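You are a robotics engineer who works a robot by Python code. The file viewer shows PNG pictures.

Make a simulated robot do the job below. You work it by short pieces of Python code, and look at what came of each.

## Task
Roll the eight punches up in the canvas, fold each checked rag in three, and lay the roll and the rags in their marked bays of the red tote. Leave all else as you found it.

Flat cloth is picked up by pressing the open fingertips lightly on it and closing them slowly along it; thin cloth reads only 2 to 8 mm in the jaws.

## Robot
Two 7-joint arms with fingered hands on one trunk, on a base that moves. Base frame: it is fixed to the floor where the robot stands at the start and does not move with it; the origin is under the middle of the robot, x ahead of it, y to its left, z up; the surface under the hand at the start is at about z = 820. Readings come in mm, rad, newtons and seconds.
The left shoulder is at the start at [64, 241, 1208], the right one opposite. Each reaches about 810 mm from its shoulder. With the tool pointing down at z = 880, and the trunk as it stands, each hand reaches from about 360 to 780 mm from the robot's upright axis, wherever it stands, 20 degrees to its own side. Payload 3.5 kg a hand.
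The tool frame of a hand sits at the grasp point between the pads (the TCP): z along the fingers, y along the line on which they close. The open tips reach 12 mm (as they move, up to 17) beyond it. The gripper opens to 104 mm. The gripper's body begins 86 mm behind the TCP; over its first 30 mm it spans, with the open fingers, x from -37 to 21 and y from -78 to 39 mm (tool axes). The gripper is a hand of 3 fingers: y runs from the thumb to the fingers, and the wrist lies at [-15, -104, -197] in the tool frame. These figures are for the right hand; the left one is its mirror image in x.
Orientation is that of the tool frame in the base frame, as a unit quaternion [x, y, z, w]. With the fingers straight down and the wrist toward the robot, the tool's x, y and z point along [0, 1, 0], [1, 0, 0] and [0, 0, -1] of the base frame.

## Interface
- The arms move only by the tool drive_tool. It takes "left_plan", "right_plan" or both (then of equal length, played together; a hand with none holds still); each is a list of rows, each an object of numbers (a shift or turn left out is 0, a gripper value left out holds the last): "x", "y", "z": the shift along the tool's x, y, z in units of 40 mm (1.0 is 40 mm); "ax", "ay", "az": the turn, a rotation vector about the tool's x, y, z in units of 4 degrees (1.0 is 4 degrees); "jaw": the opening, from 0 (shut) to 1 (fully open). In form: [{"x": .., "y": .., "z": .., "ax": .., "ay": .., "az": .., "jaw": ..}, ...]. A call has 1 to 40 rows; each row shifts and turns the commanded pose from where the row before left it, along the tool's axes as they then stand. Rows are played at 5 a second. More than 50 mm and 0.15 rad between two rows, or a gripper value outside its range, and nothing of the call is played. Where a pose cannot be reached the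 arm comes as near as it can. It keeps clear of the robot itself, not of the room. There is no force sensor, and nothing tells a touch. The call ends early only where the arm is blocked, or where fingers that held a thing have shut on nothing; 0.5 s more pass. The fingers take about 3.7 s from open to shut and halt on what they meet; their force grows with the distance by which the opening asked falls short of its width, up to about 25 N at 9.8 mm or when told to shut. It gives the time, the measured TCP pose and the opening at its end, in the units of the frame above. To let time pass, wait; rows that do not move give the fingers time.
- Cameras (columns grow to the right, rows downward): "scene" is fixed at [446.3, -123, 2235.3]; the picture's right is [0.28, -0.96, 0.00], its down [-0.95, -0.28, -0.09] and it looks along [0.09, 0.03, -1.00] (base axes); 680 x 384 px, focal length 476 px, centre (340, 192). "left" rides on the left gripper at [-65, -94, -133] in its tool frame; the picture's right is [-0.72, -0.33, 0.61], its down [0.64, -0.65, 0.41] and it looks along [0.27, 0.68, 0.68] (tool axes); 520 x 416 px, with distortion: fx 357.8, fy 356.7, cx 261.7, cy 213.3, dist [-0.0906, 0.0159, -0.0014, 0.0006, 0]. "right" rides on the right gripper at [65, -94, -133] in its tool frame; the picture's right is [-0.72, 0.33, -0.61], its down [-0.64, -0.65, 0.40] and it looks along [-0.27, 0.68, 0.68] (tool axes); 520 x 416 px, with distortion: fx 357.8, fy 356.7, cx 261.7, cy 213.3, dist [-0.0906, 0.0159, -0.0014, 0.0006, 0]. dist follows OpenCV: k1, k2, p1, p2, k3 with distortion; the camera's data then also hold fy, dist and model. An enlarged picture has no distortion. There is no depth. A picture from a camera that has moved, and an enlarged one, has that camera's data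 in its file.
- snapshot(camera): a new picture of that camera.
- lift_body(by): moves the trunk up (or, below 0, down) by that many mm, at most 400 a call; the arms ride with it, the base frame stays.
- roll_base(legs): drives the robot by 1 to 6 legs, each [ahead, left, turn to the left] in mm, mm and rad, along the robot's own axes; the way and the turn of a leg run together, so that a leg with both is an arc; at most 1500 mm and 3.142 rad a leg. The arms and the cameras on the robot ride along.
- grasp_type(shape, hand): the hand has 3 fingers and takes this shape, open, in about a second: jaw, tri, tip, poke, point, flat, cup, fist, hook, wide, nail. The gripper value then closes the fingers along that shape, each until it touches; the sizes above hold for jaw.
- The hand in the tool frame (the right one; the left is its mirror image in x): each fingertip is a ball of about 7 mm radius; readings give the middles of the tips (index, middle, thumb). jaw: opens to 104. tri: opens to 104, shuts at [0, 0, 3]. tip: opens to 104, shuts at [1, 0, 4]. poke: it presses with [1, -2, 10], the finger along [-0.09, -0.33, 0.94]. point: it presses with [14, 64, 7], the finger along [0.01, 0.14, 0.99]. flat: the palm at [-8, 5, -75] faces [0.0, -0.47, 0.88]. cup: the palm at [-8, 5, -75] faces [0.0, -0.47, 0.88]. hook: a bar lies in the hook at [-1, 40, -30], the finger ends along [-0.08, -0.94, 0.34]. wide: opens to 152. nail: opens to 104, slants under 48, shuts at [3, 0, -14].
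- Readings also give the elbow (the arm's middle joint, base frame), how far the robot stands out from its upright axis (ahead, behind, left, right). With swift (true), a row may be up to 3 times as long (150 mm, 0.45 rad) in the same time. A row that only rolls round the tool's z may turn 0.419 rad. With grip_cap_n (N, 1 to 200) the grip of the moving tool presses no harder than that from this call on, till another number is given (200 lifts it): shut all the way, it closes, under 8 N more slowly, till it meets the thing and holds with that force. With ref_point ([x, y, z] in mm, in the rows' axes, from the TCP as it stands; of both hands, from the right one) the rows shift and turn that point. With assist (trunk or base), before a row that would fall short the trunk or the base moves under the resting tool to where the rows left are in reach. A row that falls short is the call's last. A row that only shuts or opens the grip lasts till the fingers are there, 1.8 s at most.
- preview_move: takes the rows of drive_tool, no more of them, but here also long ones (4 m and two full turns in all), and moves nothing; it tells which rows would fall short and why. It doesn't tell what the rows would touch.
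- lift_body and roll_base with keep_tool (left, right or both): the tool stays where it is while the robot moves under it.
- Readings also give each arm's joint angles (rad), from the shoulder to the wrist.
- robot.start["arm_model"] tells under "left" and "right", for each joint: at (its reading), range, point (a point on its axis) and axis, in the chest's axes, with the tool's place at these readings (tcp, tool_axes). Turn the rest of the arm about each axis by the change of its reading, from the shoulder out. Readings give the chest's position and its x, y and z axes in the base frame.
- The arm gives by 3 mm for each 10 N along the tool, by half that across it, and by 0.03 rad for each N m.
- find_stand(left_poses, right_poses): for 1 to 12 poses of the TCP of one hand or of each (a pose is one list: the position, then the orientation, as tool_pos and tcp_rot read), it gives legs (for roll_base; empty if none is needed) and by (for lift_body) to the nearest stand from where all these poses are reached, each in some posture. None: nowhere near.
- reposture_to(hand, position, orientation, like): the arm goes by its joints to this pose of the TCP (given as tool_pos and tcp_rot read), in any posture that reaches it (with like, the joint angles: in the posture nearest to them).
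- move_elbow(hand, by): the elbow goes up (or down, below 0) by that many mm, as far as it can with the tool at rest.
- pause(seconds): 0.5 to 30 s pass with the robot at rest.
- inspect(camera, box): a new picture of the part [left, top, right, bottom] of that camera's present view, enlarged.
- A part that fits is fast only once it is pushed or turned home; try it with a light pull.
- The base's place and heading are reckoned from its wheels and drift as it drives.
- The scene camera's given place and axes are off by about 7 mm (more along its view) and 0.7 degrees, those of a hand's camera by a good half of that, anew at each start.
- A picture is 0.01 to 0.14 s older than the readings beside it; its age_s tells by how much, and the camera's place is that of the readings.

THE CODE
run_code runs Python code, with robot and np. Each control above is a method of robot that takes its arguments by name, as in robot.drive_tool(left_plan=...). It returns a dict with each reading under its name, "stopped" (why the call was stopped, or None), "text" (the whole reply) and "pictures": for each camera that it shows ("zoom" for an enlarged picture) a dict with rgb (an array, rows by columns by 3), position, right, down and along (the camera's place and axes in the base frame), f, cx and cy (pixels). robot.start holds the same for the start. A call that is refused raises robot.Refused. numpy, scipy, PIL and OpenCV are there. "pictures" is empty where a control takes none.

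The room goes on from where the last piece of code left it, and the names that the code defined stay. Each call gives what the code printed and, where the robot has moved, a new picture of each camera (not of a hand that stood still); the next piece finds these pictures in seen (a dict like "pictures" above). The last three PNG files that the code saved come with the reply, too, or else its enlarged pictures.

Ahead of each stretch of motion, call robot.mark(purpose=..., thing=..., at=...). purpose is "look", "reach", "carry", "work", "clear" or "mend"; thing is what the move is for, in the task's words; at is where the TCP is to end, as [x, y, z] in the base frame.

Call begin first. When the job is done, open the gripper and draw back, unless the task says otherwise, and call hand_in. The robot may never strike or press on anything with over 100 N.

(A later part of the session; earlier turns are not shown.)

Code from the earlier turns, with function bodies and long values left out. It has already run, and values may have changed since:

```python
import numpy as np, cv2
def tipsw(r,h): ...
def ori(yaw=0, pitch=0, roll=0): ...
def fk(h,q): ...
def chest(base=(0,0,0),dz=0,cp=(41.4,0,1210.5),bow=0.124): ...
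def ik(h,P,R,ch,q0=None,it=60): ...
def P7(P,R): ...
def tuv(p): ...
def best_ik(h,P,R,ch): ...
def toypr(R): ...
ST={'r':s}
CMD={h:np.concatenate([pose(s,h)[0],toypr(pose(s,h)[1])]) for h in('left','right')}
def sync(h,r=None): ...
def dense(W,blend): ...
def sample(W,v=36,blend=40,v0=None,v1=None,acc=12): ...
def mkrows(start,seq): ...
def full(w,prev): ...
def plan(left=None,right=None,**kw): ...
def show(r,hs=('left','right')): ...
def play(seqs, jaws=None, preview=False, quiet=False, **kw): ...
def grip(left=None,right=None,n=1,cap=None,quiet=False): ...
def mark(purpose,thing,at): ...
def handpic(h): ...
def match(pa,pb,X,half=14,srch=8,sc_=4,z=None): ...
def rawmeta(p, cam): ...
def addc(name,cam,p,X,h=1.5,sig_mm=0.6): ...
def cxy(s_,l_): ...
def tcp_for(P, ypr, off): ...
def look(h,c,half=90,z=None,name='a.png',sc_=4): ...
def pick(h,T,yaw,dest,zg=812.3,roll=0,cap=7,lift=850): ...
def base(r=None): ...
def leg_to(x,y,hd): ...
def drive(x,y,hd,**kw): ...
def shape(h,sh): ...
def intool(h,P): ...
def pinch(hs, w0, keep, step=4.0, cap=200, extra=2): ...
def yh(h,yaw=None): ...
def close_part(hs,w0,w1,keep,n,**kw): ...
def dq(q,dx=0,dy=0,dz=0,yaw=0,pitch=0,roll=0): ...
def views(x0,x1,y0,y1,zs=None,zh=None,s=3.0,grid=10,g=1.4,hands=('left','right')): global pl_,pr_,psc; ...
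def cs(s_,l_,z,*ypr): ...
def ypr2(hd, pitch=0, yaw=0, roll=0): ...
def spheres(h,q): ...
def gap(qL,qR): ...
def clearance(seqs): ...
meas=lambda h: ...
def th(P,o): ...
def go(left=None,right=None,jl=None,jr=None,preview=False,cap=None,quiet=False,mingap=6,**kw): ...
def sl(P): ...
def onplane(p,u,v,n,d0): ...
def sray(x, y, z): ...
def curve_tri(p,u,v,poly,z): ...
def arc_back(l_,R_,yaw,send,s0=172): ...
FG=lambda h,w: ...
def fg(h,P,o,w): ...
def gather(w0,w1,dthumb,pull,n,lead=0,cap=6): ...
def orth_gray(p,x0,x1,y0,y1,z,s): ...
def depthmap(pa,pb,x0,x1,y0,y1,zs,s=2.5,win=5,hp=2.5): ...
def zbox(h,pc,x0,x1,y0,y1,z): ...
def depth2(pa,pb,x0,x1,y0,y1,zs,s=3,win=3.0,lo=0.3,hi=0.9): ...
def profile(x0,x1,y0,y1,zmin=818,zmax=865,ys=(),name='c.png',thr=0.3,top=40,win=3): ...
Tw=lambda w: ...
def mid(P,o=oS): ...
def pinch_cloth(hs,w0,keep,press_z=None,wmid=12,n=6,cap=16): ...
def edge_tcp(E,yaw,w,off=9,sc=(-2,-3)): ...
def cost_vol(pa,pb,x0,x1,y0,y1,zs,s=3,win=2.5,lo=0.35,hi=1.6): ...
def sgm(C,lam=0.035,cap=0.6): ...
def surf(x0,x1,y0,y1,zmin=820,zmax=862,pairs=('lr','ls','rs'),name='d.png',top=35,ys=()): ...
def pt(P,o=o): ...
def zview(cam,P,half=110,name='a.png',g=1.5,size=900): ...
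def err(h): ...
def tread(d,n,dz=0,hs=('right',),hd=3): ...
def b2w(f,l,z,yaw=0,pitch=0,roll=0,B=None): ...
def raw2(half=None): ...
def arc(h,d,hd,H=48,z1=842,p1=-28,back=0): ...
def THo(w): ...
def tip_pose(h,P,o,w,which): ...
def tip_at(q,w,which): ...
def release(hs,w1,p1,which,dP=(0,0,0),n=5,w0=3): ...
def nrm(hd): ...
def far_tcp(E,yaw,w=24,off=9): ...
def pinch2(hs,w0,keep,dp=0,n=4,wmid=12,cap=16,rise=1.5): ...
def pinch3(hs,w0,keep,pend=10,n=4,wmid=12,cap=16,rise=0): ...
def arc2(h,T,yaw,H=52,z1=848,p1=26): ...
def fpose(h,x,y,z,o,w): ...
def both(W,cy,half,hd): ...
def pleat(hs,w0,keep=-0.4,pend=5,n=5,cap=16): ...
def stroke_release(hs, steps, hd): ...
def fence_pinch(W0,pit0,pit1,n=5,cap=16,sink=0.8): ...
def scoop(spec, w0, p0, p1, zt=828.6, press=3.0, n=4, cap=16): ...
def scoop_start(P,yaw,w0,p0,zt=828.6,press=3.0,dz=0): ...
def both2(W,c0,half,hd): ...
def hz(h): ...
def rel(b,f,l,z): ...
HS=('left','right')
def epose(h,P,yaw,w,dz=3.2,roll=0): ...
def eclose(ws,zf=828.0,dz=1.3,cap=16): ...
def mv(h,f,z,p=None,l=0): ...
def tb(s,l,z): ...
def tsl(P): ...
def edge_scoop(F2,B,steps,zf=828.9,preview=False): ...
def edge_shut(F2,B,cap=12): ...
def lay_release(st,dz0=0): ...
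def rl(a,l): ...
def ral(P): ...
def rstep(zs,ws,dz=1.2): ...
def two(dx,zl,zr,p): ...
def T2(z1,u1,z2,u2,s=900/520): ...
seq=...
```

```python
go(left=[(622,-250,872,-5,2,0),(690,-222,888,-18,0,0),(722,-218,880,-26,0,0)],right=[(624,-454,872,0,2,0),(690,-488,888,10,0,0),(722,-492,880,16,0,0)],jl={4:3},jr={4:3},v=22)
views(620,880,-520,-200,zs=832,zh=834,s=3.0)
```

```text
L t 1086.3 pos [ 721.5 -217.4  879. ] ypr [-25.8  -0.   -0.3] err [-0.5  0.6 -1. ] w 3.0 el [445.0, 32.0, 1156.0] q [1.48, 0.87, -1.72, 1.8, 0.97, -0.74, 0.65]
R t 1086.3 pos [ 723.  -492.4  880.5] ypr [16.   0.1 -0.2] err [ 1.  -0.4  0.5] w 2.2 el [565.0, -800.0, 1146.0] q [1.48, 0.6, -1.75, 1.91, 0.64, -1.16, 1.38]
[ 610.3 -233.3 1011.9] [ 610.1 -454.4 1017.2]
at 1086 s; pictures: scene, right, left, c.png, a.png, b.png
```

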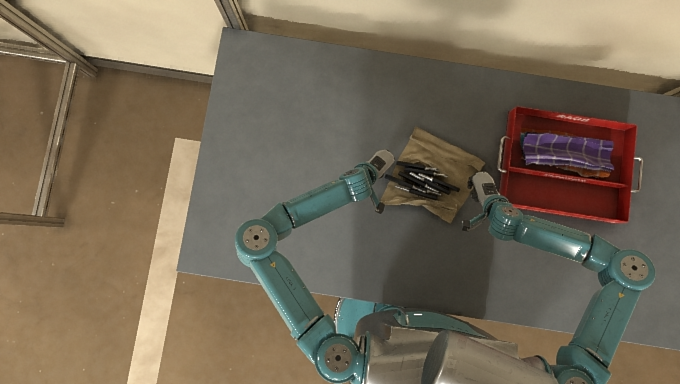

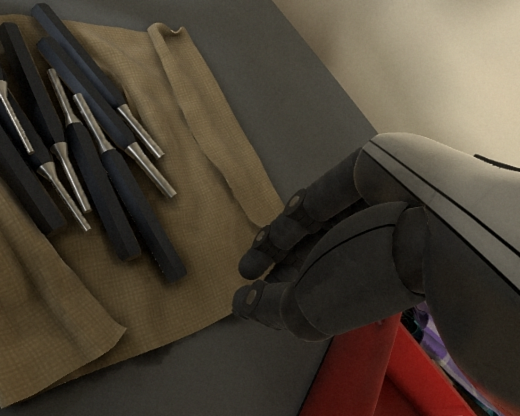

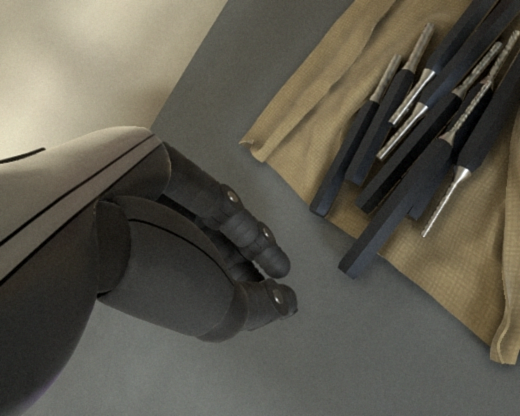

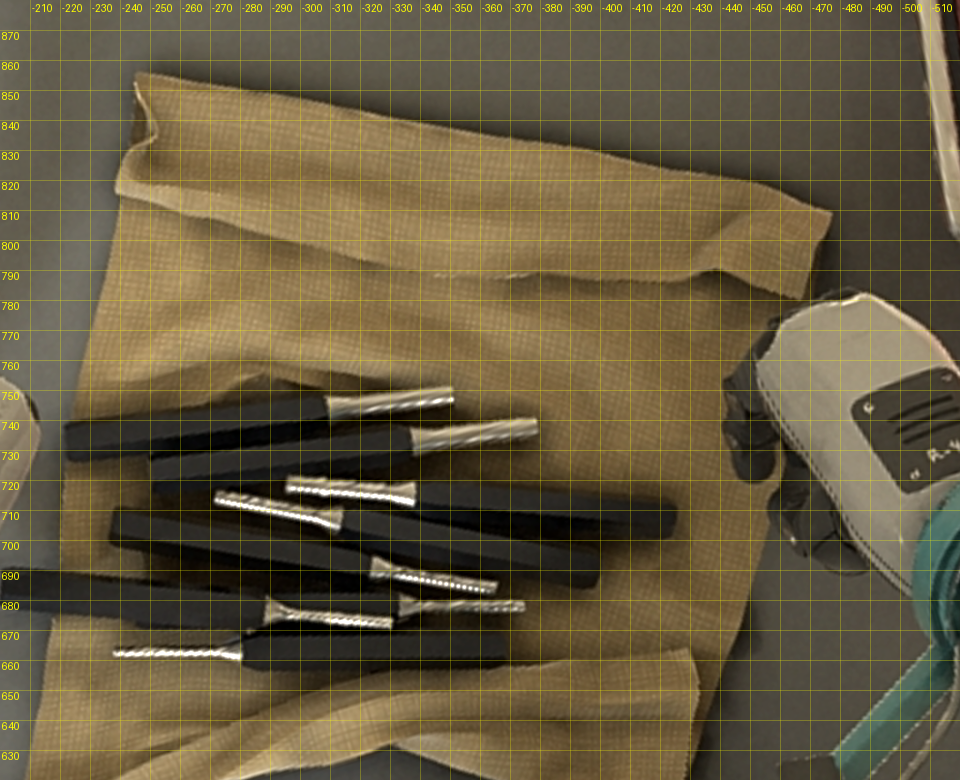

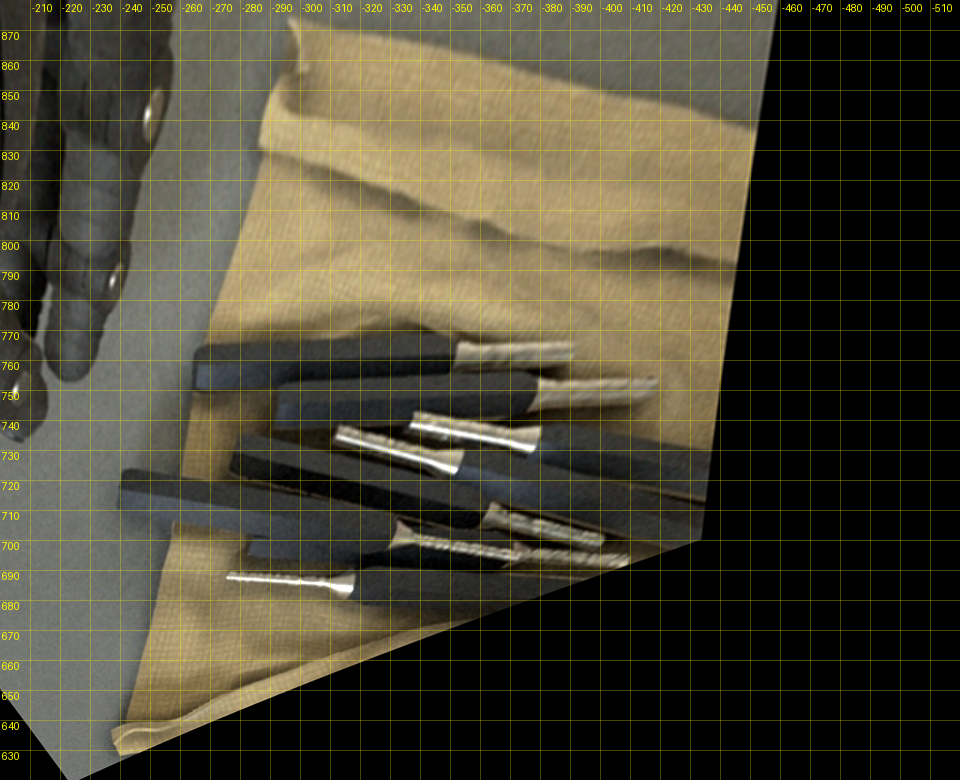

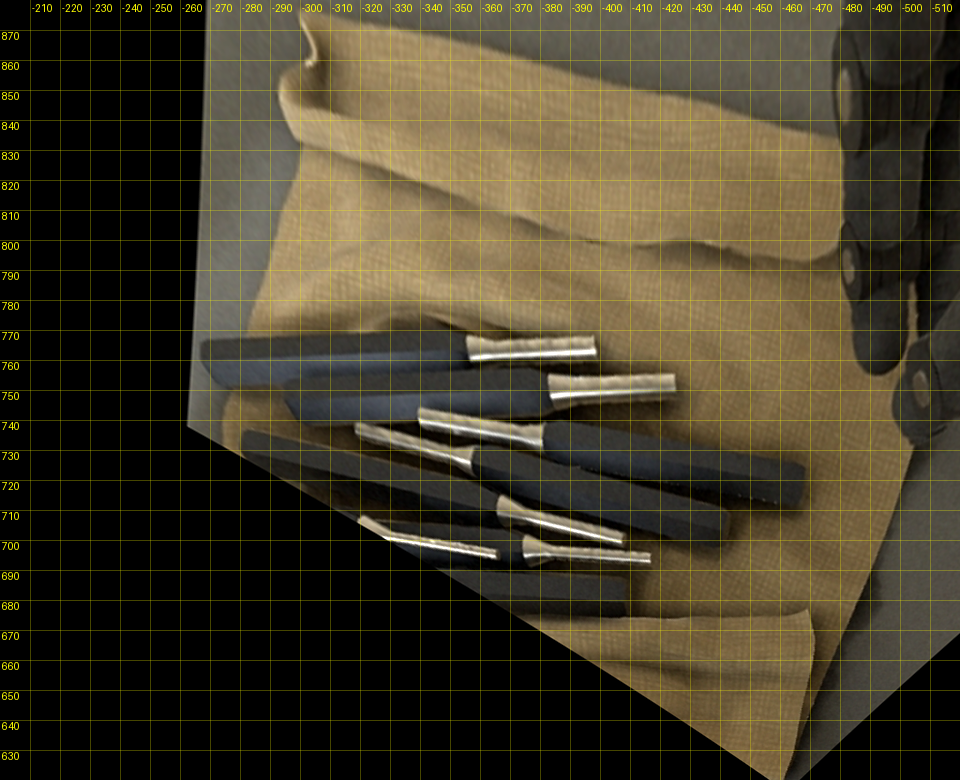

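```python
for h in HS: print(np.round(tipsw(ST['r'],h)-ST['r'][h+'_tool_pos'],1))
def ballpose(h,B,yaw,pitch=0,k=0):
    # TCP pose that puts tip k (0 index,1 middle,2 thumb), as now bent, at B
    o=ori(yaw,pitch,0); return np.array([*(np.array(B,float)-o.apply(ST['r'][h+'_fingertips'][k])),yaw,pitch,0])
L=[ballpose('left',(713,-222,850),-29,0,2),ballpose('left',(712,-226,837),-29,0,2),ballpose('left',(707,-262,836),-29,0,2),ballpose('left',(703.5,-278,834),-29,0,2),ballpose('left',(700,-303,833.5),-29,0,2)]
R=[ballpose('right',(715,-490,858),12,0,0),ballpose('right',(716,-486,842),12,0,0),ballpose('right',(717,-480,834),12,0,0),ballpose('right',(719,-468,833.5),12,0,0),ballpose('right',(721,-453,833.5),12,0,0)]
print(np.round(L,1)); print(np.round(R,1)); print(gap(L[-1],R[-1]))
mark('mend','punches',L[-1][:3])
go(left=L[:2],right=R[:2],v=12,v1=6,blend=6,quiet=True)
go(left=L[2:],right=R[2:],v=7,v0=5,blend=6)
views(620,880,-520,-200,zs=832,zh=834,s=3.0)
```

```text
[[ 4.9 -9.3 -4.1]
 [12.6  6.7 -4.5]
 [-8.9  4.8 -2.4]]
[[ 7.   8.1 -3.9]
 [10.5 -7.8 -3.8]
 [-7.6 -2.8 -2.9]]
[[ 721.6 -227.2  852.4  -29.     0.     0. ]
 [ 720.6 -231.2  839.4  -29.     0.     0. ]
 [ 715.6 -267.2  838.4  -29.     0.     0. ]
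 [ 712.1 -283.2  836.4  -29.     0.     0. ]
 [ 708.6 -308.2  835.9  -29.     0.     0. ]]
[[ 707.4 -497.6  861.9   12.     0.     0. ]
 [ 708.4 -493.6  845.9   12.     0.     0. ]
 [ 709.4 -487.6  837.9   12.     0.     0. ]
 [ 711.4 -475.6  837.4   12.     0.     0. ]
 [ 713.4 -460.6  837.4   12.     0.     0. ]]
(np.float64(56.0), (np.int64(0), np.int64(0)))
L t 1090.6 pos [ 708.3 -307.1  835. ] ypr [-29.   -0.1  -0.2] err [-0.3  1.1 -0.9] w 3.2 el [481.0, -19.0, 1118.0] q [1.36, 0.64, -1.71, 1.76, 0.74, -0.8, 0.85]
R t 1090.6 pos [ 714.3 -461.1  837.3] ypr [12.2  0.2  0.1] err [ 0.9 -0.5 -0.1] w 2.8 el [570.0, -763.0, 1114.0] q [1.38, 0.46, -1.77, 1.8, 0.53, -1.2, 1.51]
[ 596.4 -316.9  967.9] [ 604.1 -416.   974.2]
at 1091 s; pictures: scene, right, left, c.png, a.png, b.png
```

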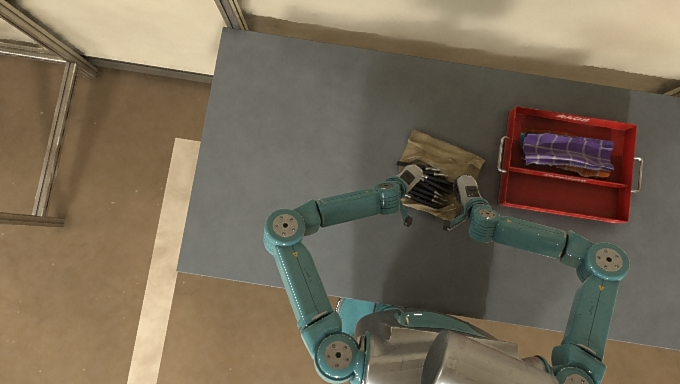

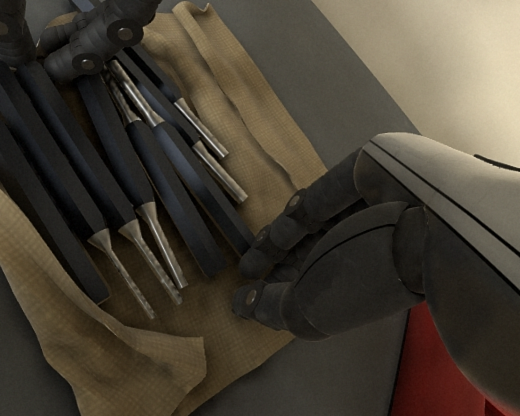

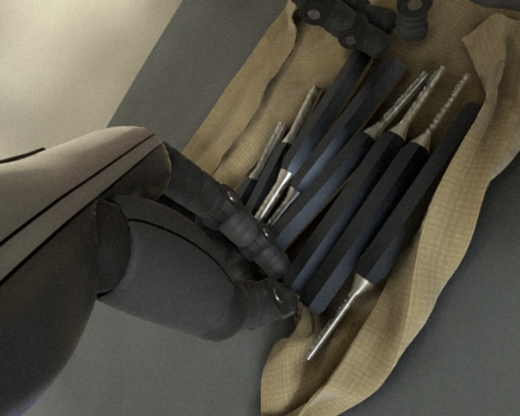

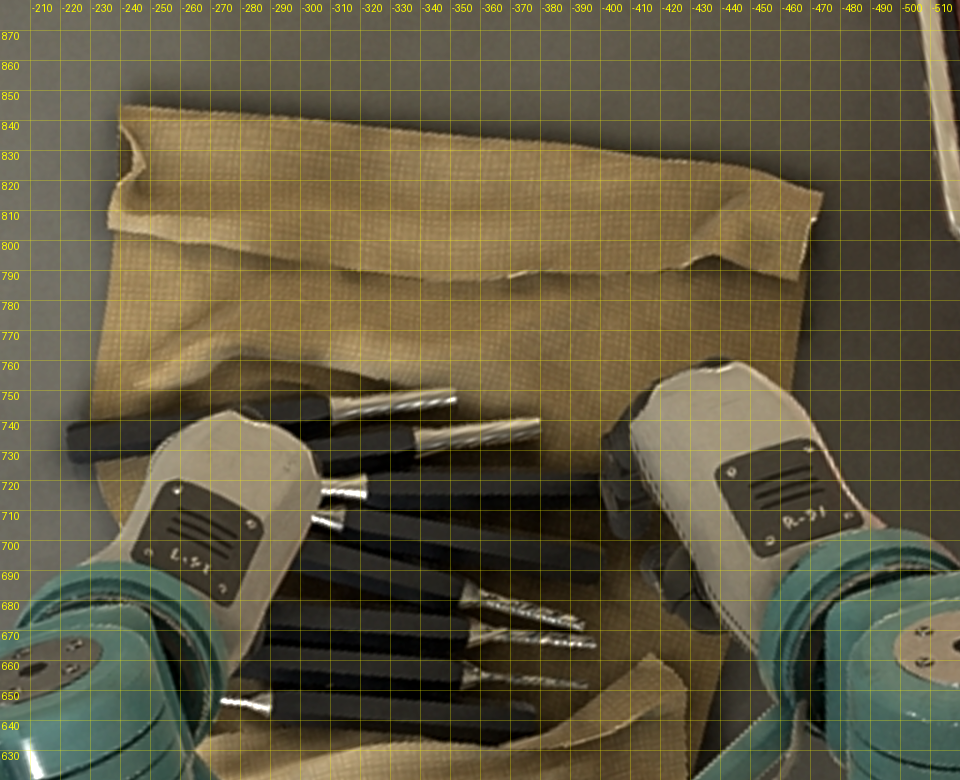

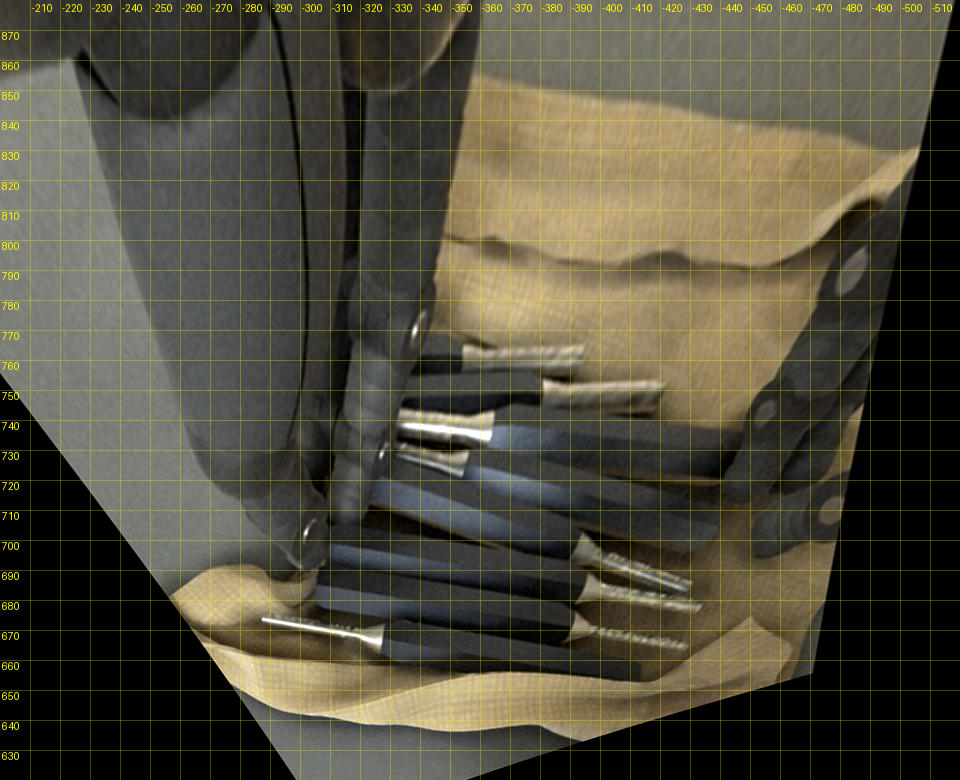

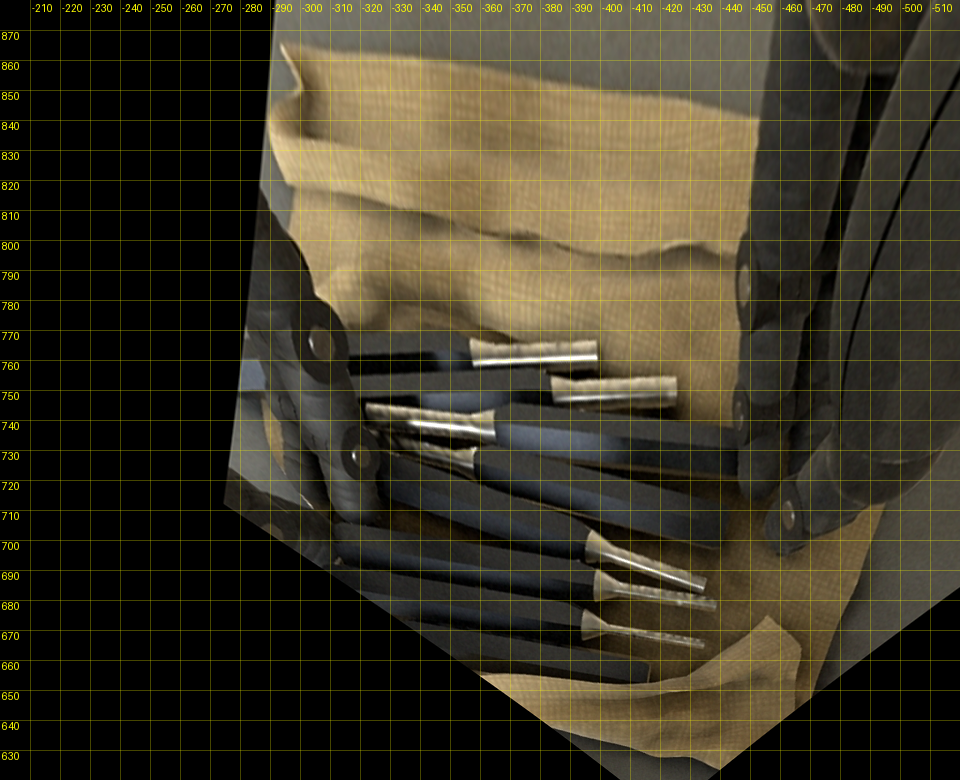

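```python
L=[ballpose('left',(701,-296,831),-29,0,2),ballpose('left',(704,-262,830.5),-29,0,2),ballpose('left',(712,-245,850),-20,0,2),ballpose('left',(740,-244,850),5,0,2),ballpose('left',(743,-250,835),10,0,2)]
R=[dq(CMD['right'],-1,-4,2),dq(CMD['right'],-4,-12,22),(690,-480,885,8,0,0),(660,-482,900,2,0,0),(645,-482,905,0,0,0)]
go(left=L,right=R,v=13,blend=8,quiet=True,jl={6:0})
print(ST['r']['left_fingertips'],np.round(tipsw(ST['r'],'left'),1))
views(580,880,-520,-200,zs=832,zh=834,s=3.0)
```

```text
[[-5.8, 5.0, 4.4], [11.2, 2.4, 3.8], [0.5, -4.7, 2.4]] [[ 758.4 -252.6  831.6]
 [ 753.  -236.3  832.2]
 [ 747.8 -248.   833.6]]
[ 671.9 -326.4  968.9] [ 548.2 -414.8 1042.6]
at 1095 s; pictures: scene, right, left, c.png, a.png, b.png
```

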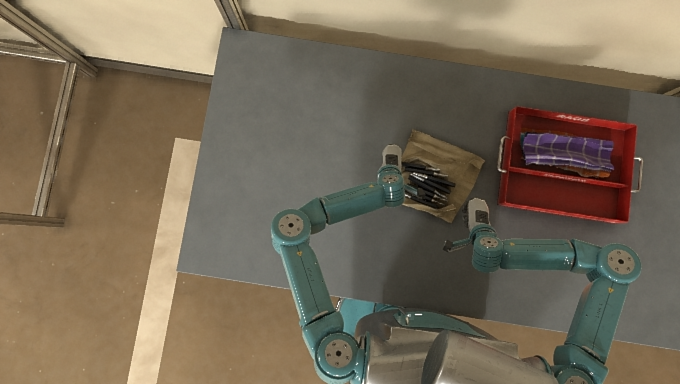

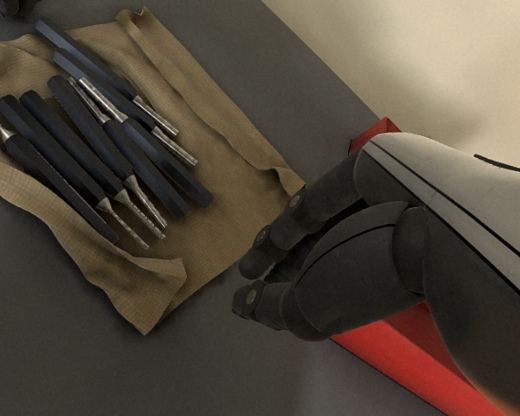

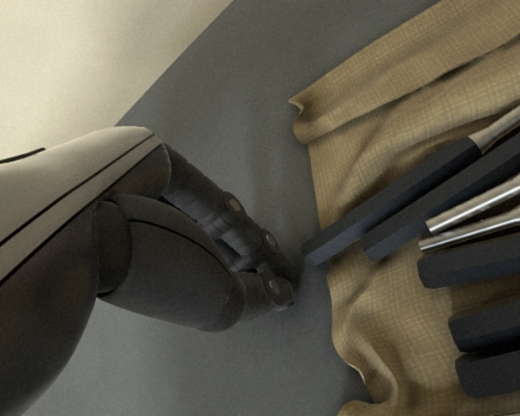

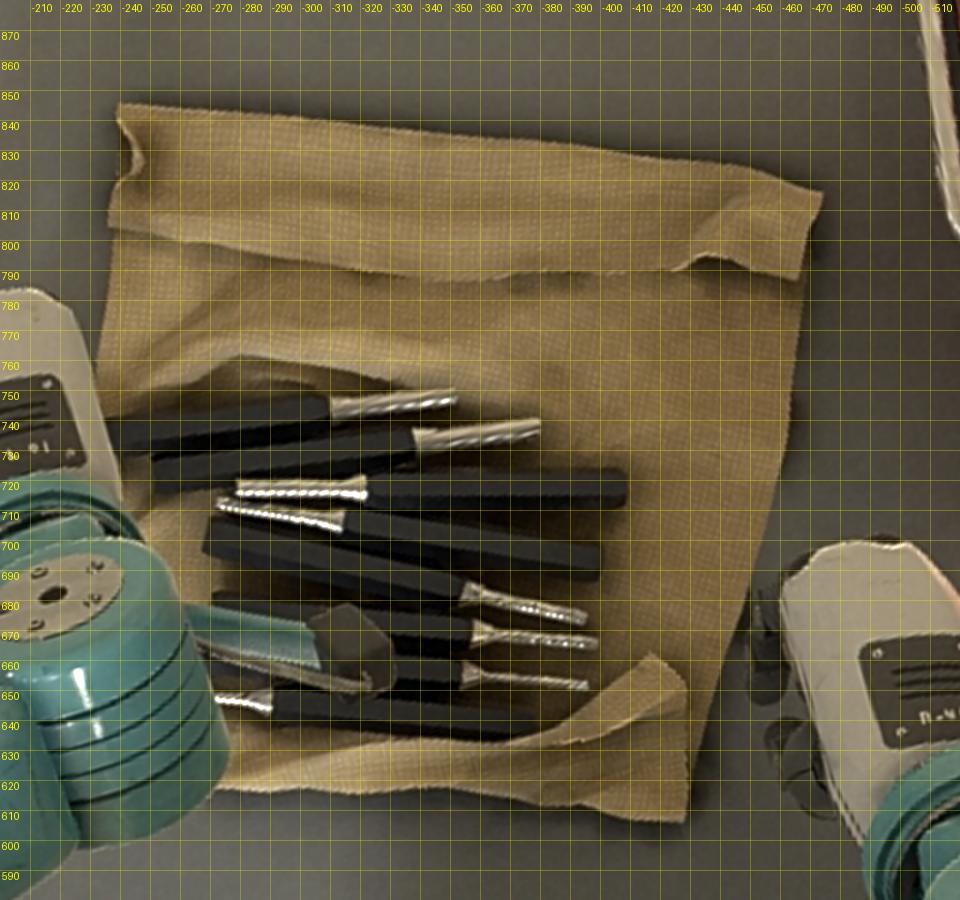

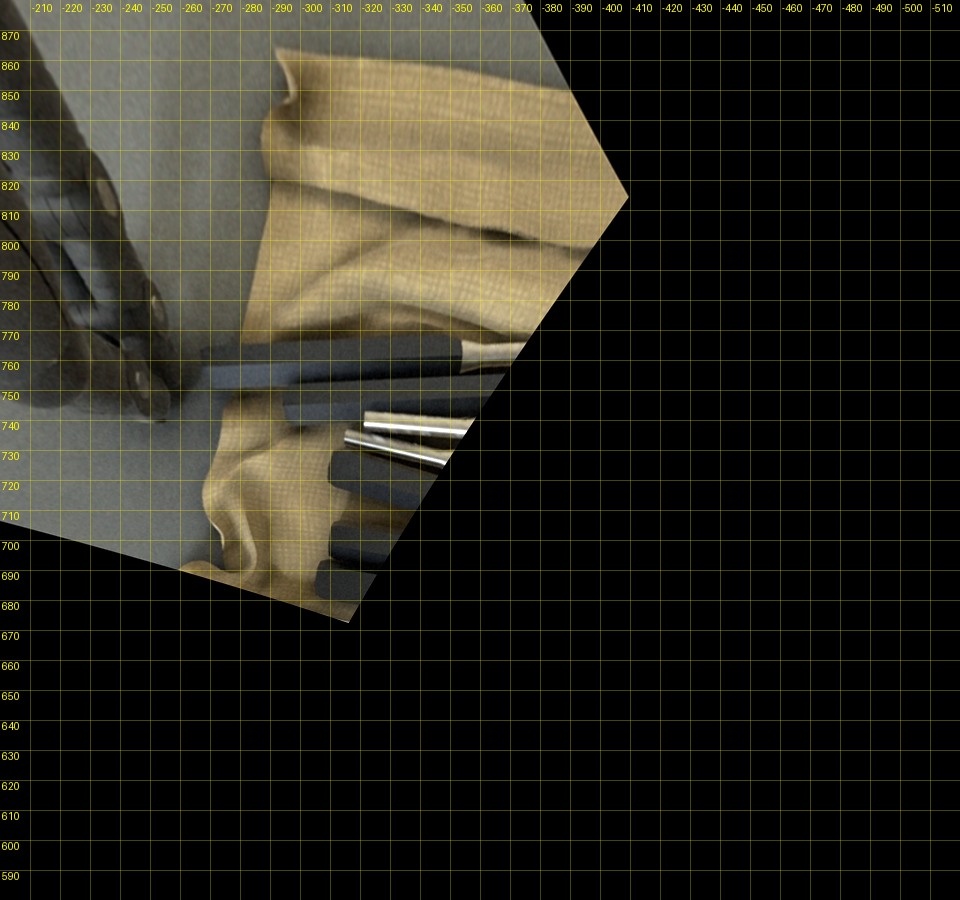

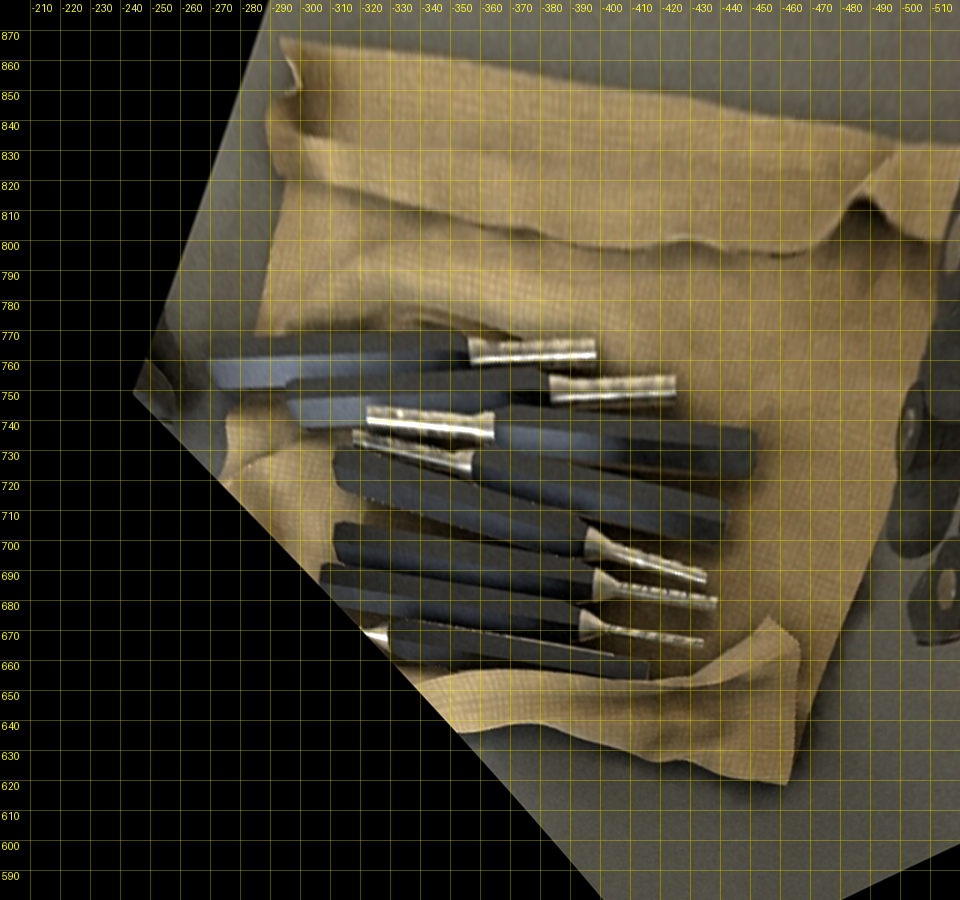

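```python
q=CMD['left'].copy()
go(left=[dq(q,-0.5,-10,2.5),dq(q,0,-35,3),dq(q,1.5,-64,3)],v=7,v0=4,blend=5)
views(580,880,-520,-200,zs=832,zh=834,s=3.0)
```

```text
L t 1097.9 pos [ 753.8 -311.6  839.2] ypr [10.1 -0.2 -0.1] err [-0.7  1.  -1.2] w 0.0 el [509.0, -79.0, 1094.0] q [1.29, 0.41, -1.59, 1.6, 0.55, -1.28, 1.46]
[ 673.8 -390.7  972.3] [ 548.3 -414.8 1042.6]
at 1098 s; pictures: scene, left, c.png, a.png, b.png
```

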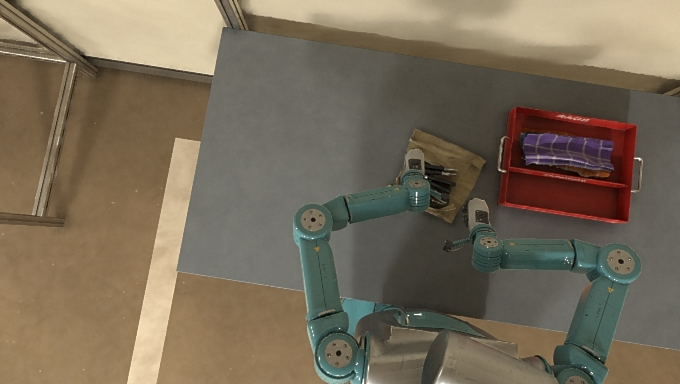

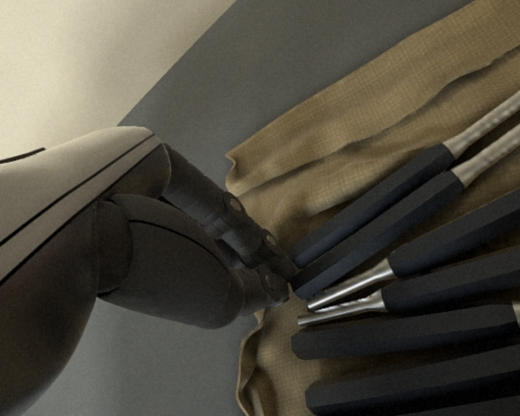

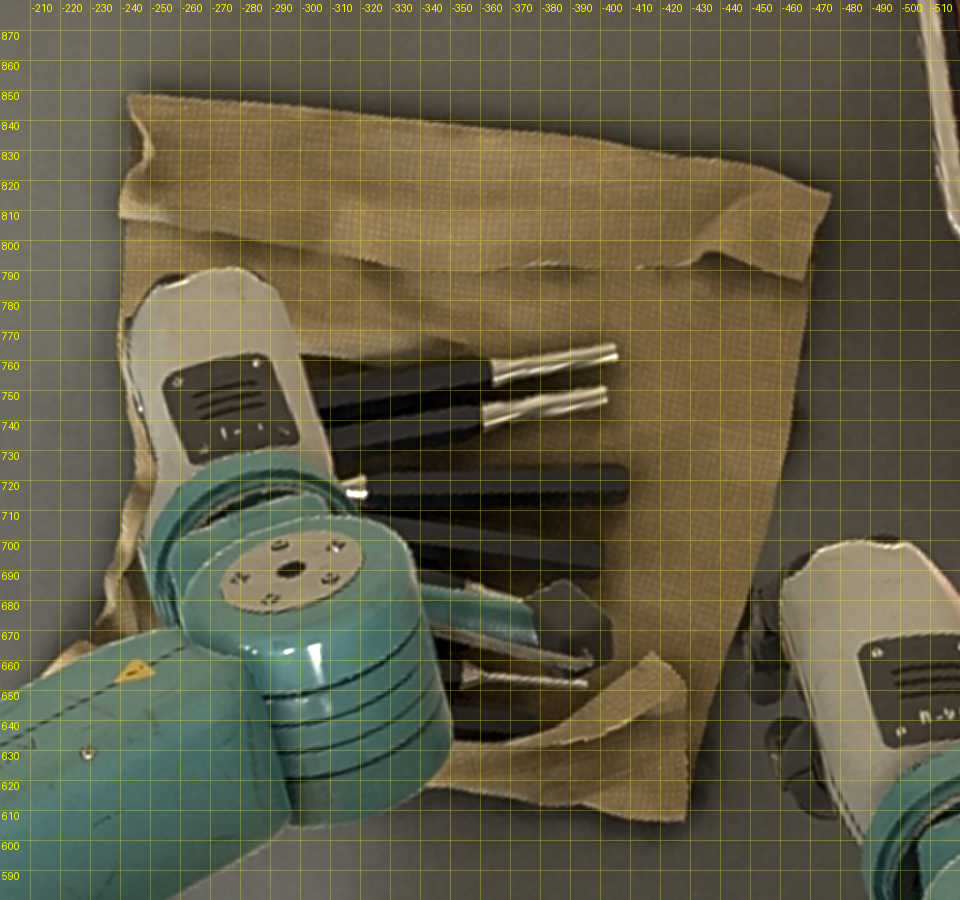

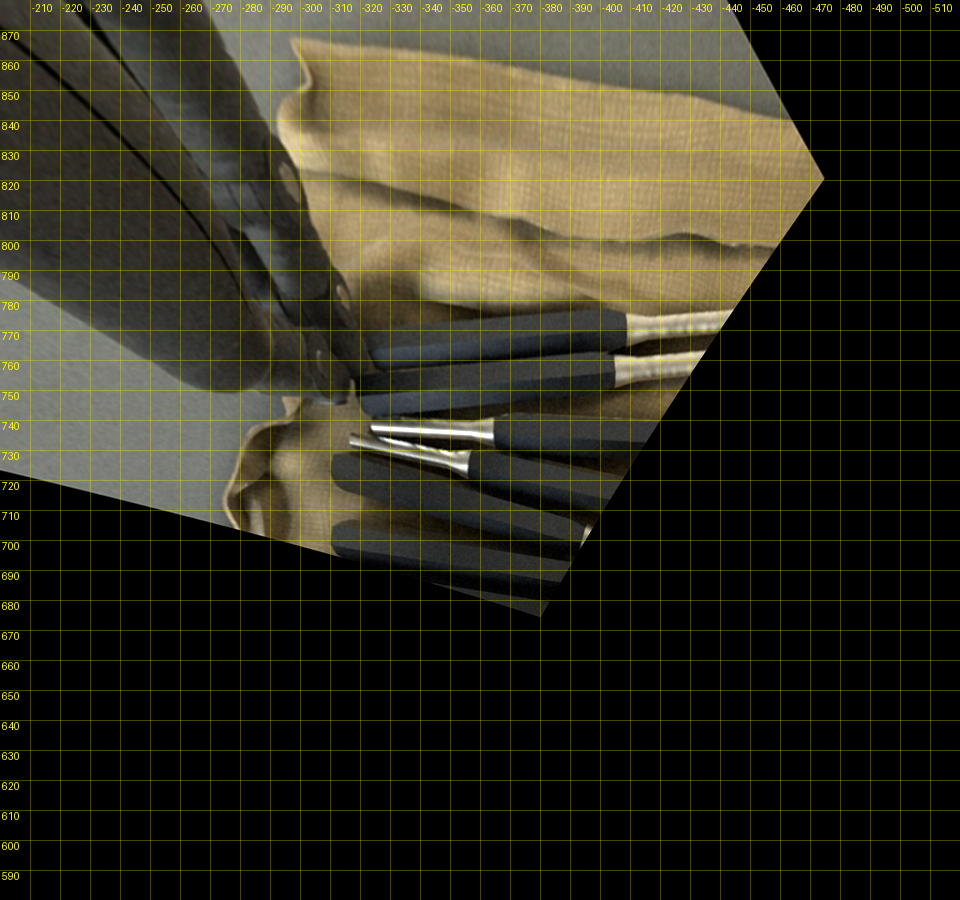

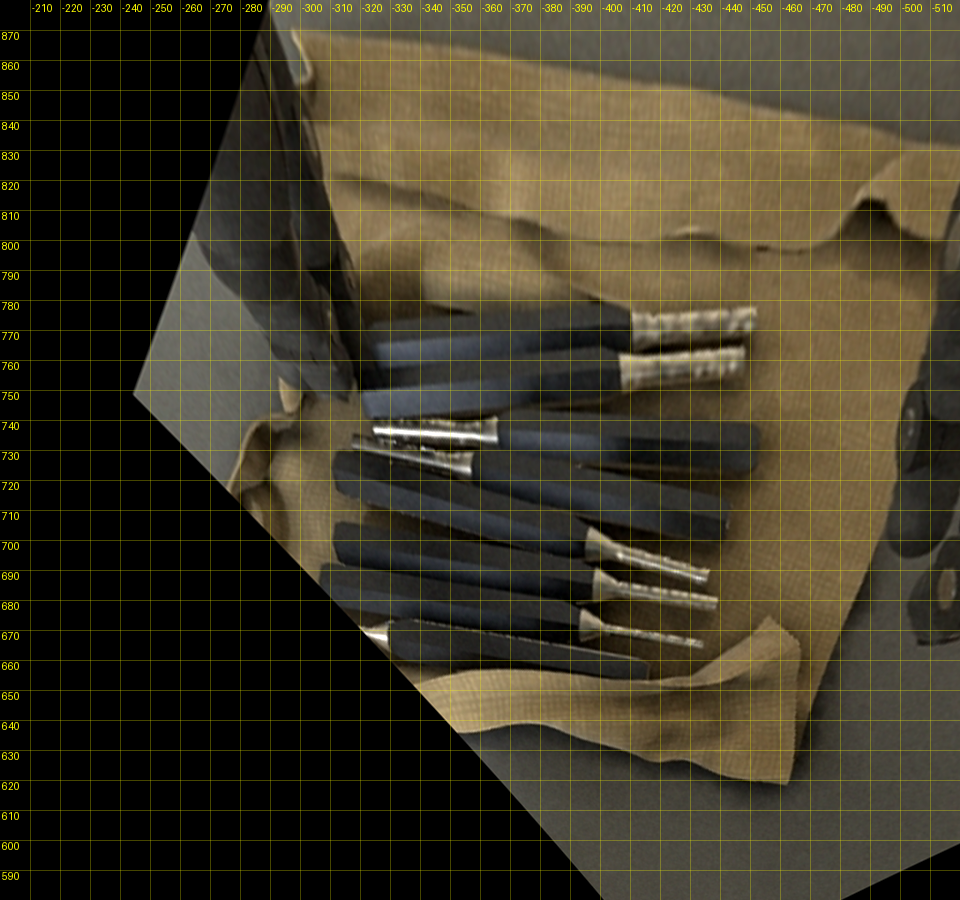

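```python
print(np.round(tipsw(ST['r'],'left'),1))
q=CMD['left'].copy()
go(left=[dq(q,0,2,-3),dq(q,0,6,-6.5),dq(q,-1,36,-6.5),dq(q,-3,48,-2)],v=7,v0=3,v1=7,blend=4,quiet=True)
go(left=[dq(q,-15,62,25,-8),(650,-250,900,-10,0,0)],v=22,v0=8,jl={2:30})
views(560,880,-540,-200,zs=828,zh=830,s=2.8)
```

```text
[[ 759.7 -316.4  834.8]
 [ 755.3 -300.3  836.2]
 [ 750.9 -311.8  836.7]]
L t 1102.7 pos [ 649.2 -249.   899.2] ypr [-9.8  0.3  0. ] err [-0.8  1.  -0.8] w 29.6 el [435.0, 36.0, 1140.0] q [1.38, 0.89, -1.63, 2.2, 0.62, -1.18, 1.24]
[ 546.  -295.9 1031.4] [ 548.3 -414.8 1042.7]
at 1103 s; pictures: scene, left, c.png, a.png, b.png
```

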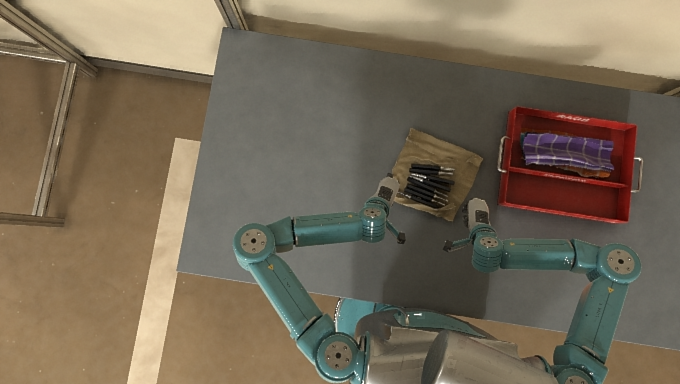

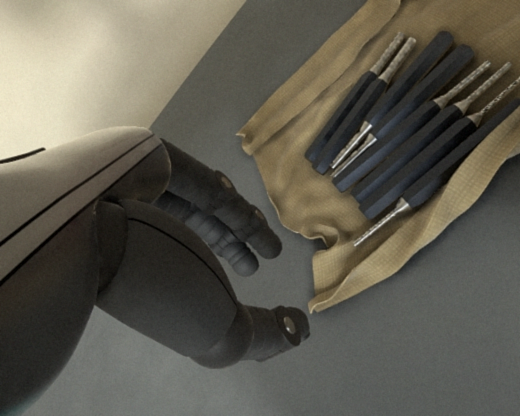

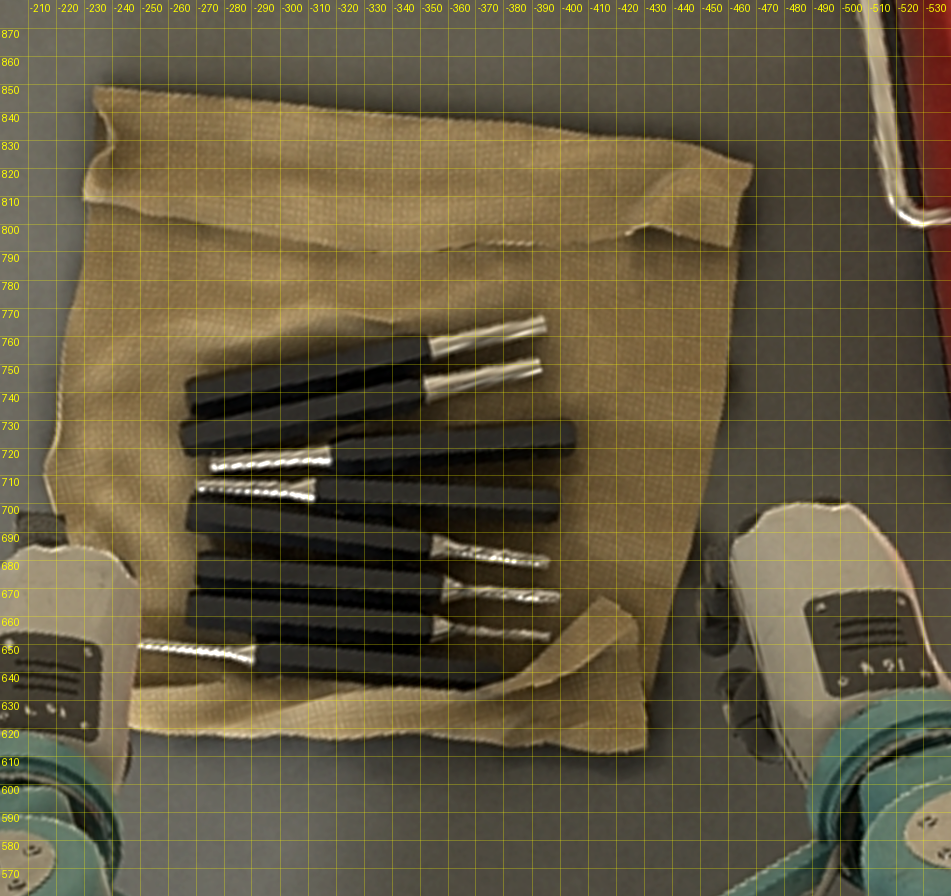

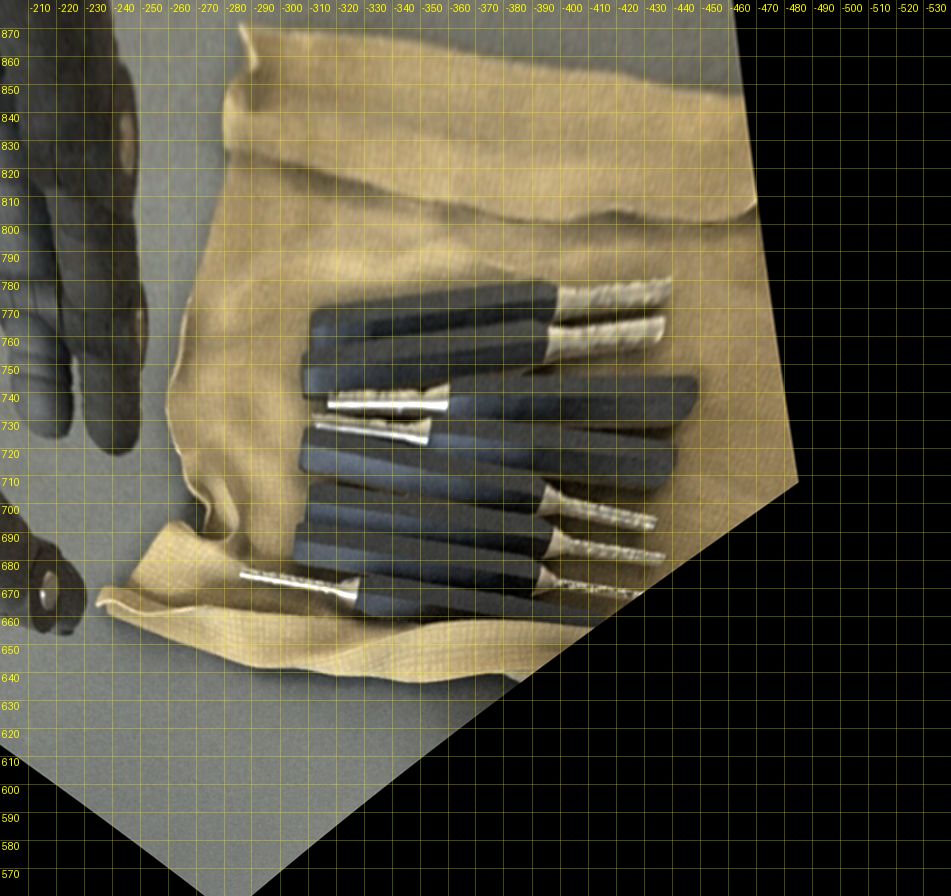

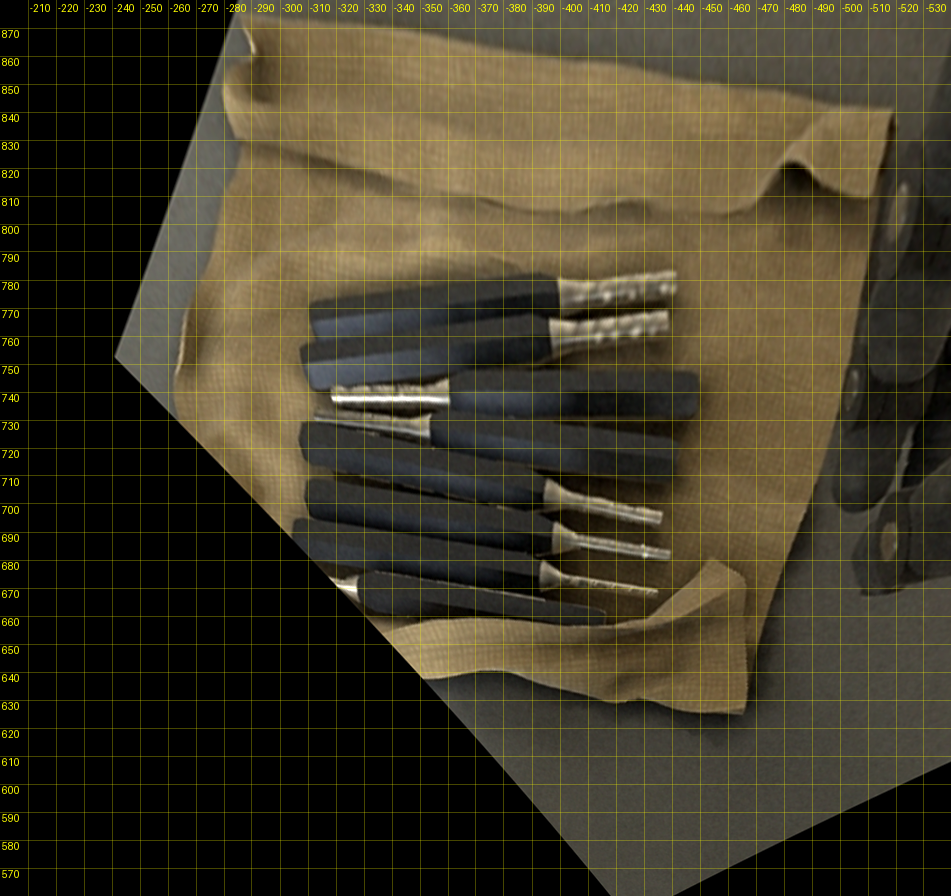

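```python
zr=zview('right',(652,-445,832),half=60,name='b.png',g=1.9)
zl=zview('left',(665,-262,835),half=60,name='a.png',g=1.5)
zs=zview('scene',(650,-330,835),half=45,name='c.png',g=1.3)
```

```text
right [np.float64(88.46075491251841), np.float64(226.49257811623812), np.float64(208.4607549125184), np.float64(322.4925781162381)] (417, 520, 3) 1.7307692307692308
left [np.float64(274.40153557848805), np.float64(231.20710604766566), np.float64(394.40153557848805), np.float64(327.20710604766566)] (417, 520, 3) 1.7307692307692308
scene [np.float64(378.7907141752637), np.float64(163.15183577244386), np.float64(468.7907141752637), np.float64(235.15183577244386)] (384, 680, 3) 1.3235294117647058
at 1103 s; pictures: b.png, a.png, c.png
```

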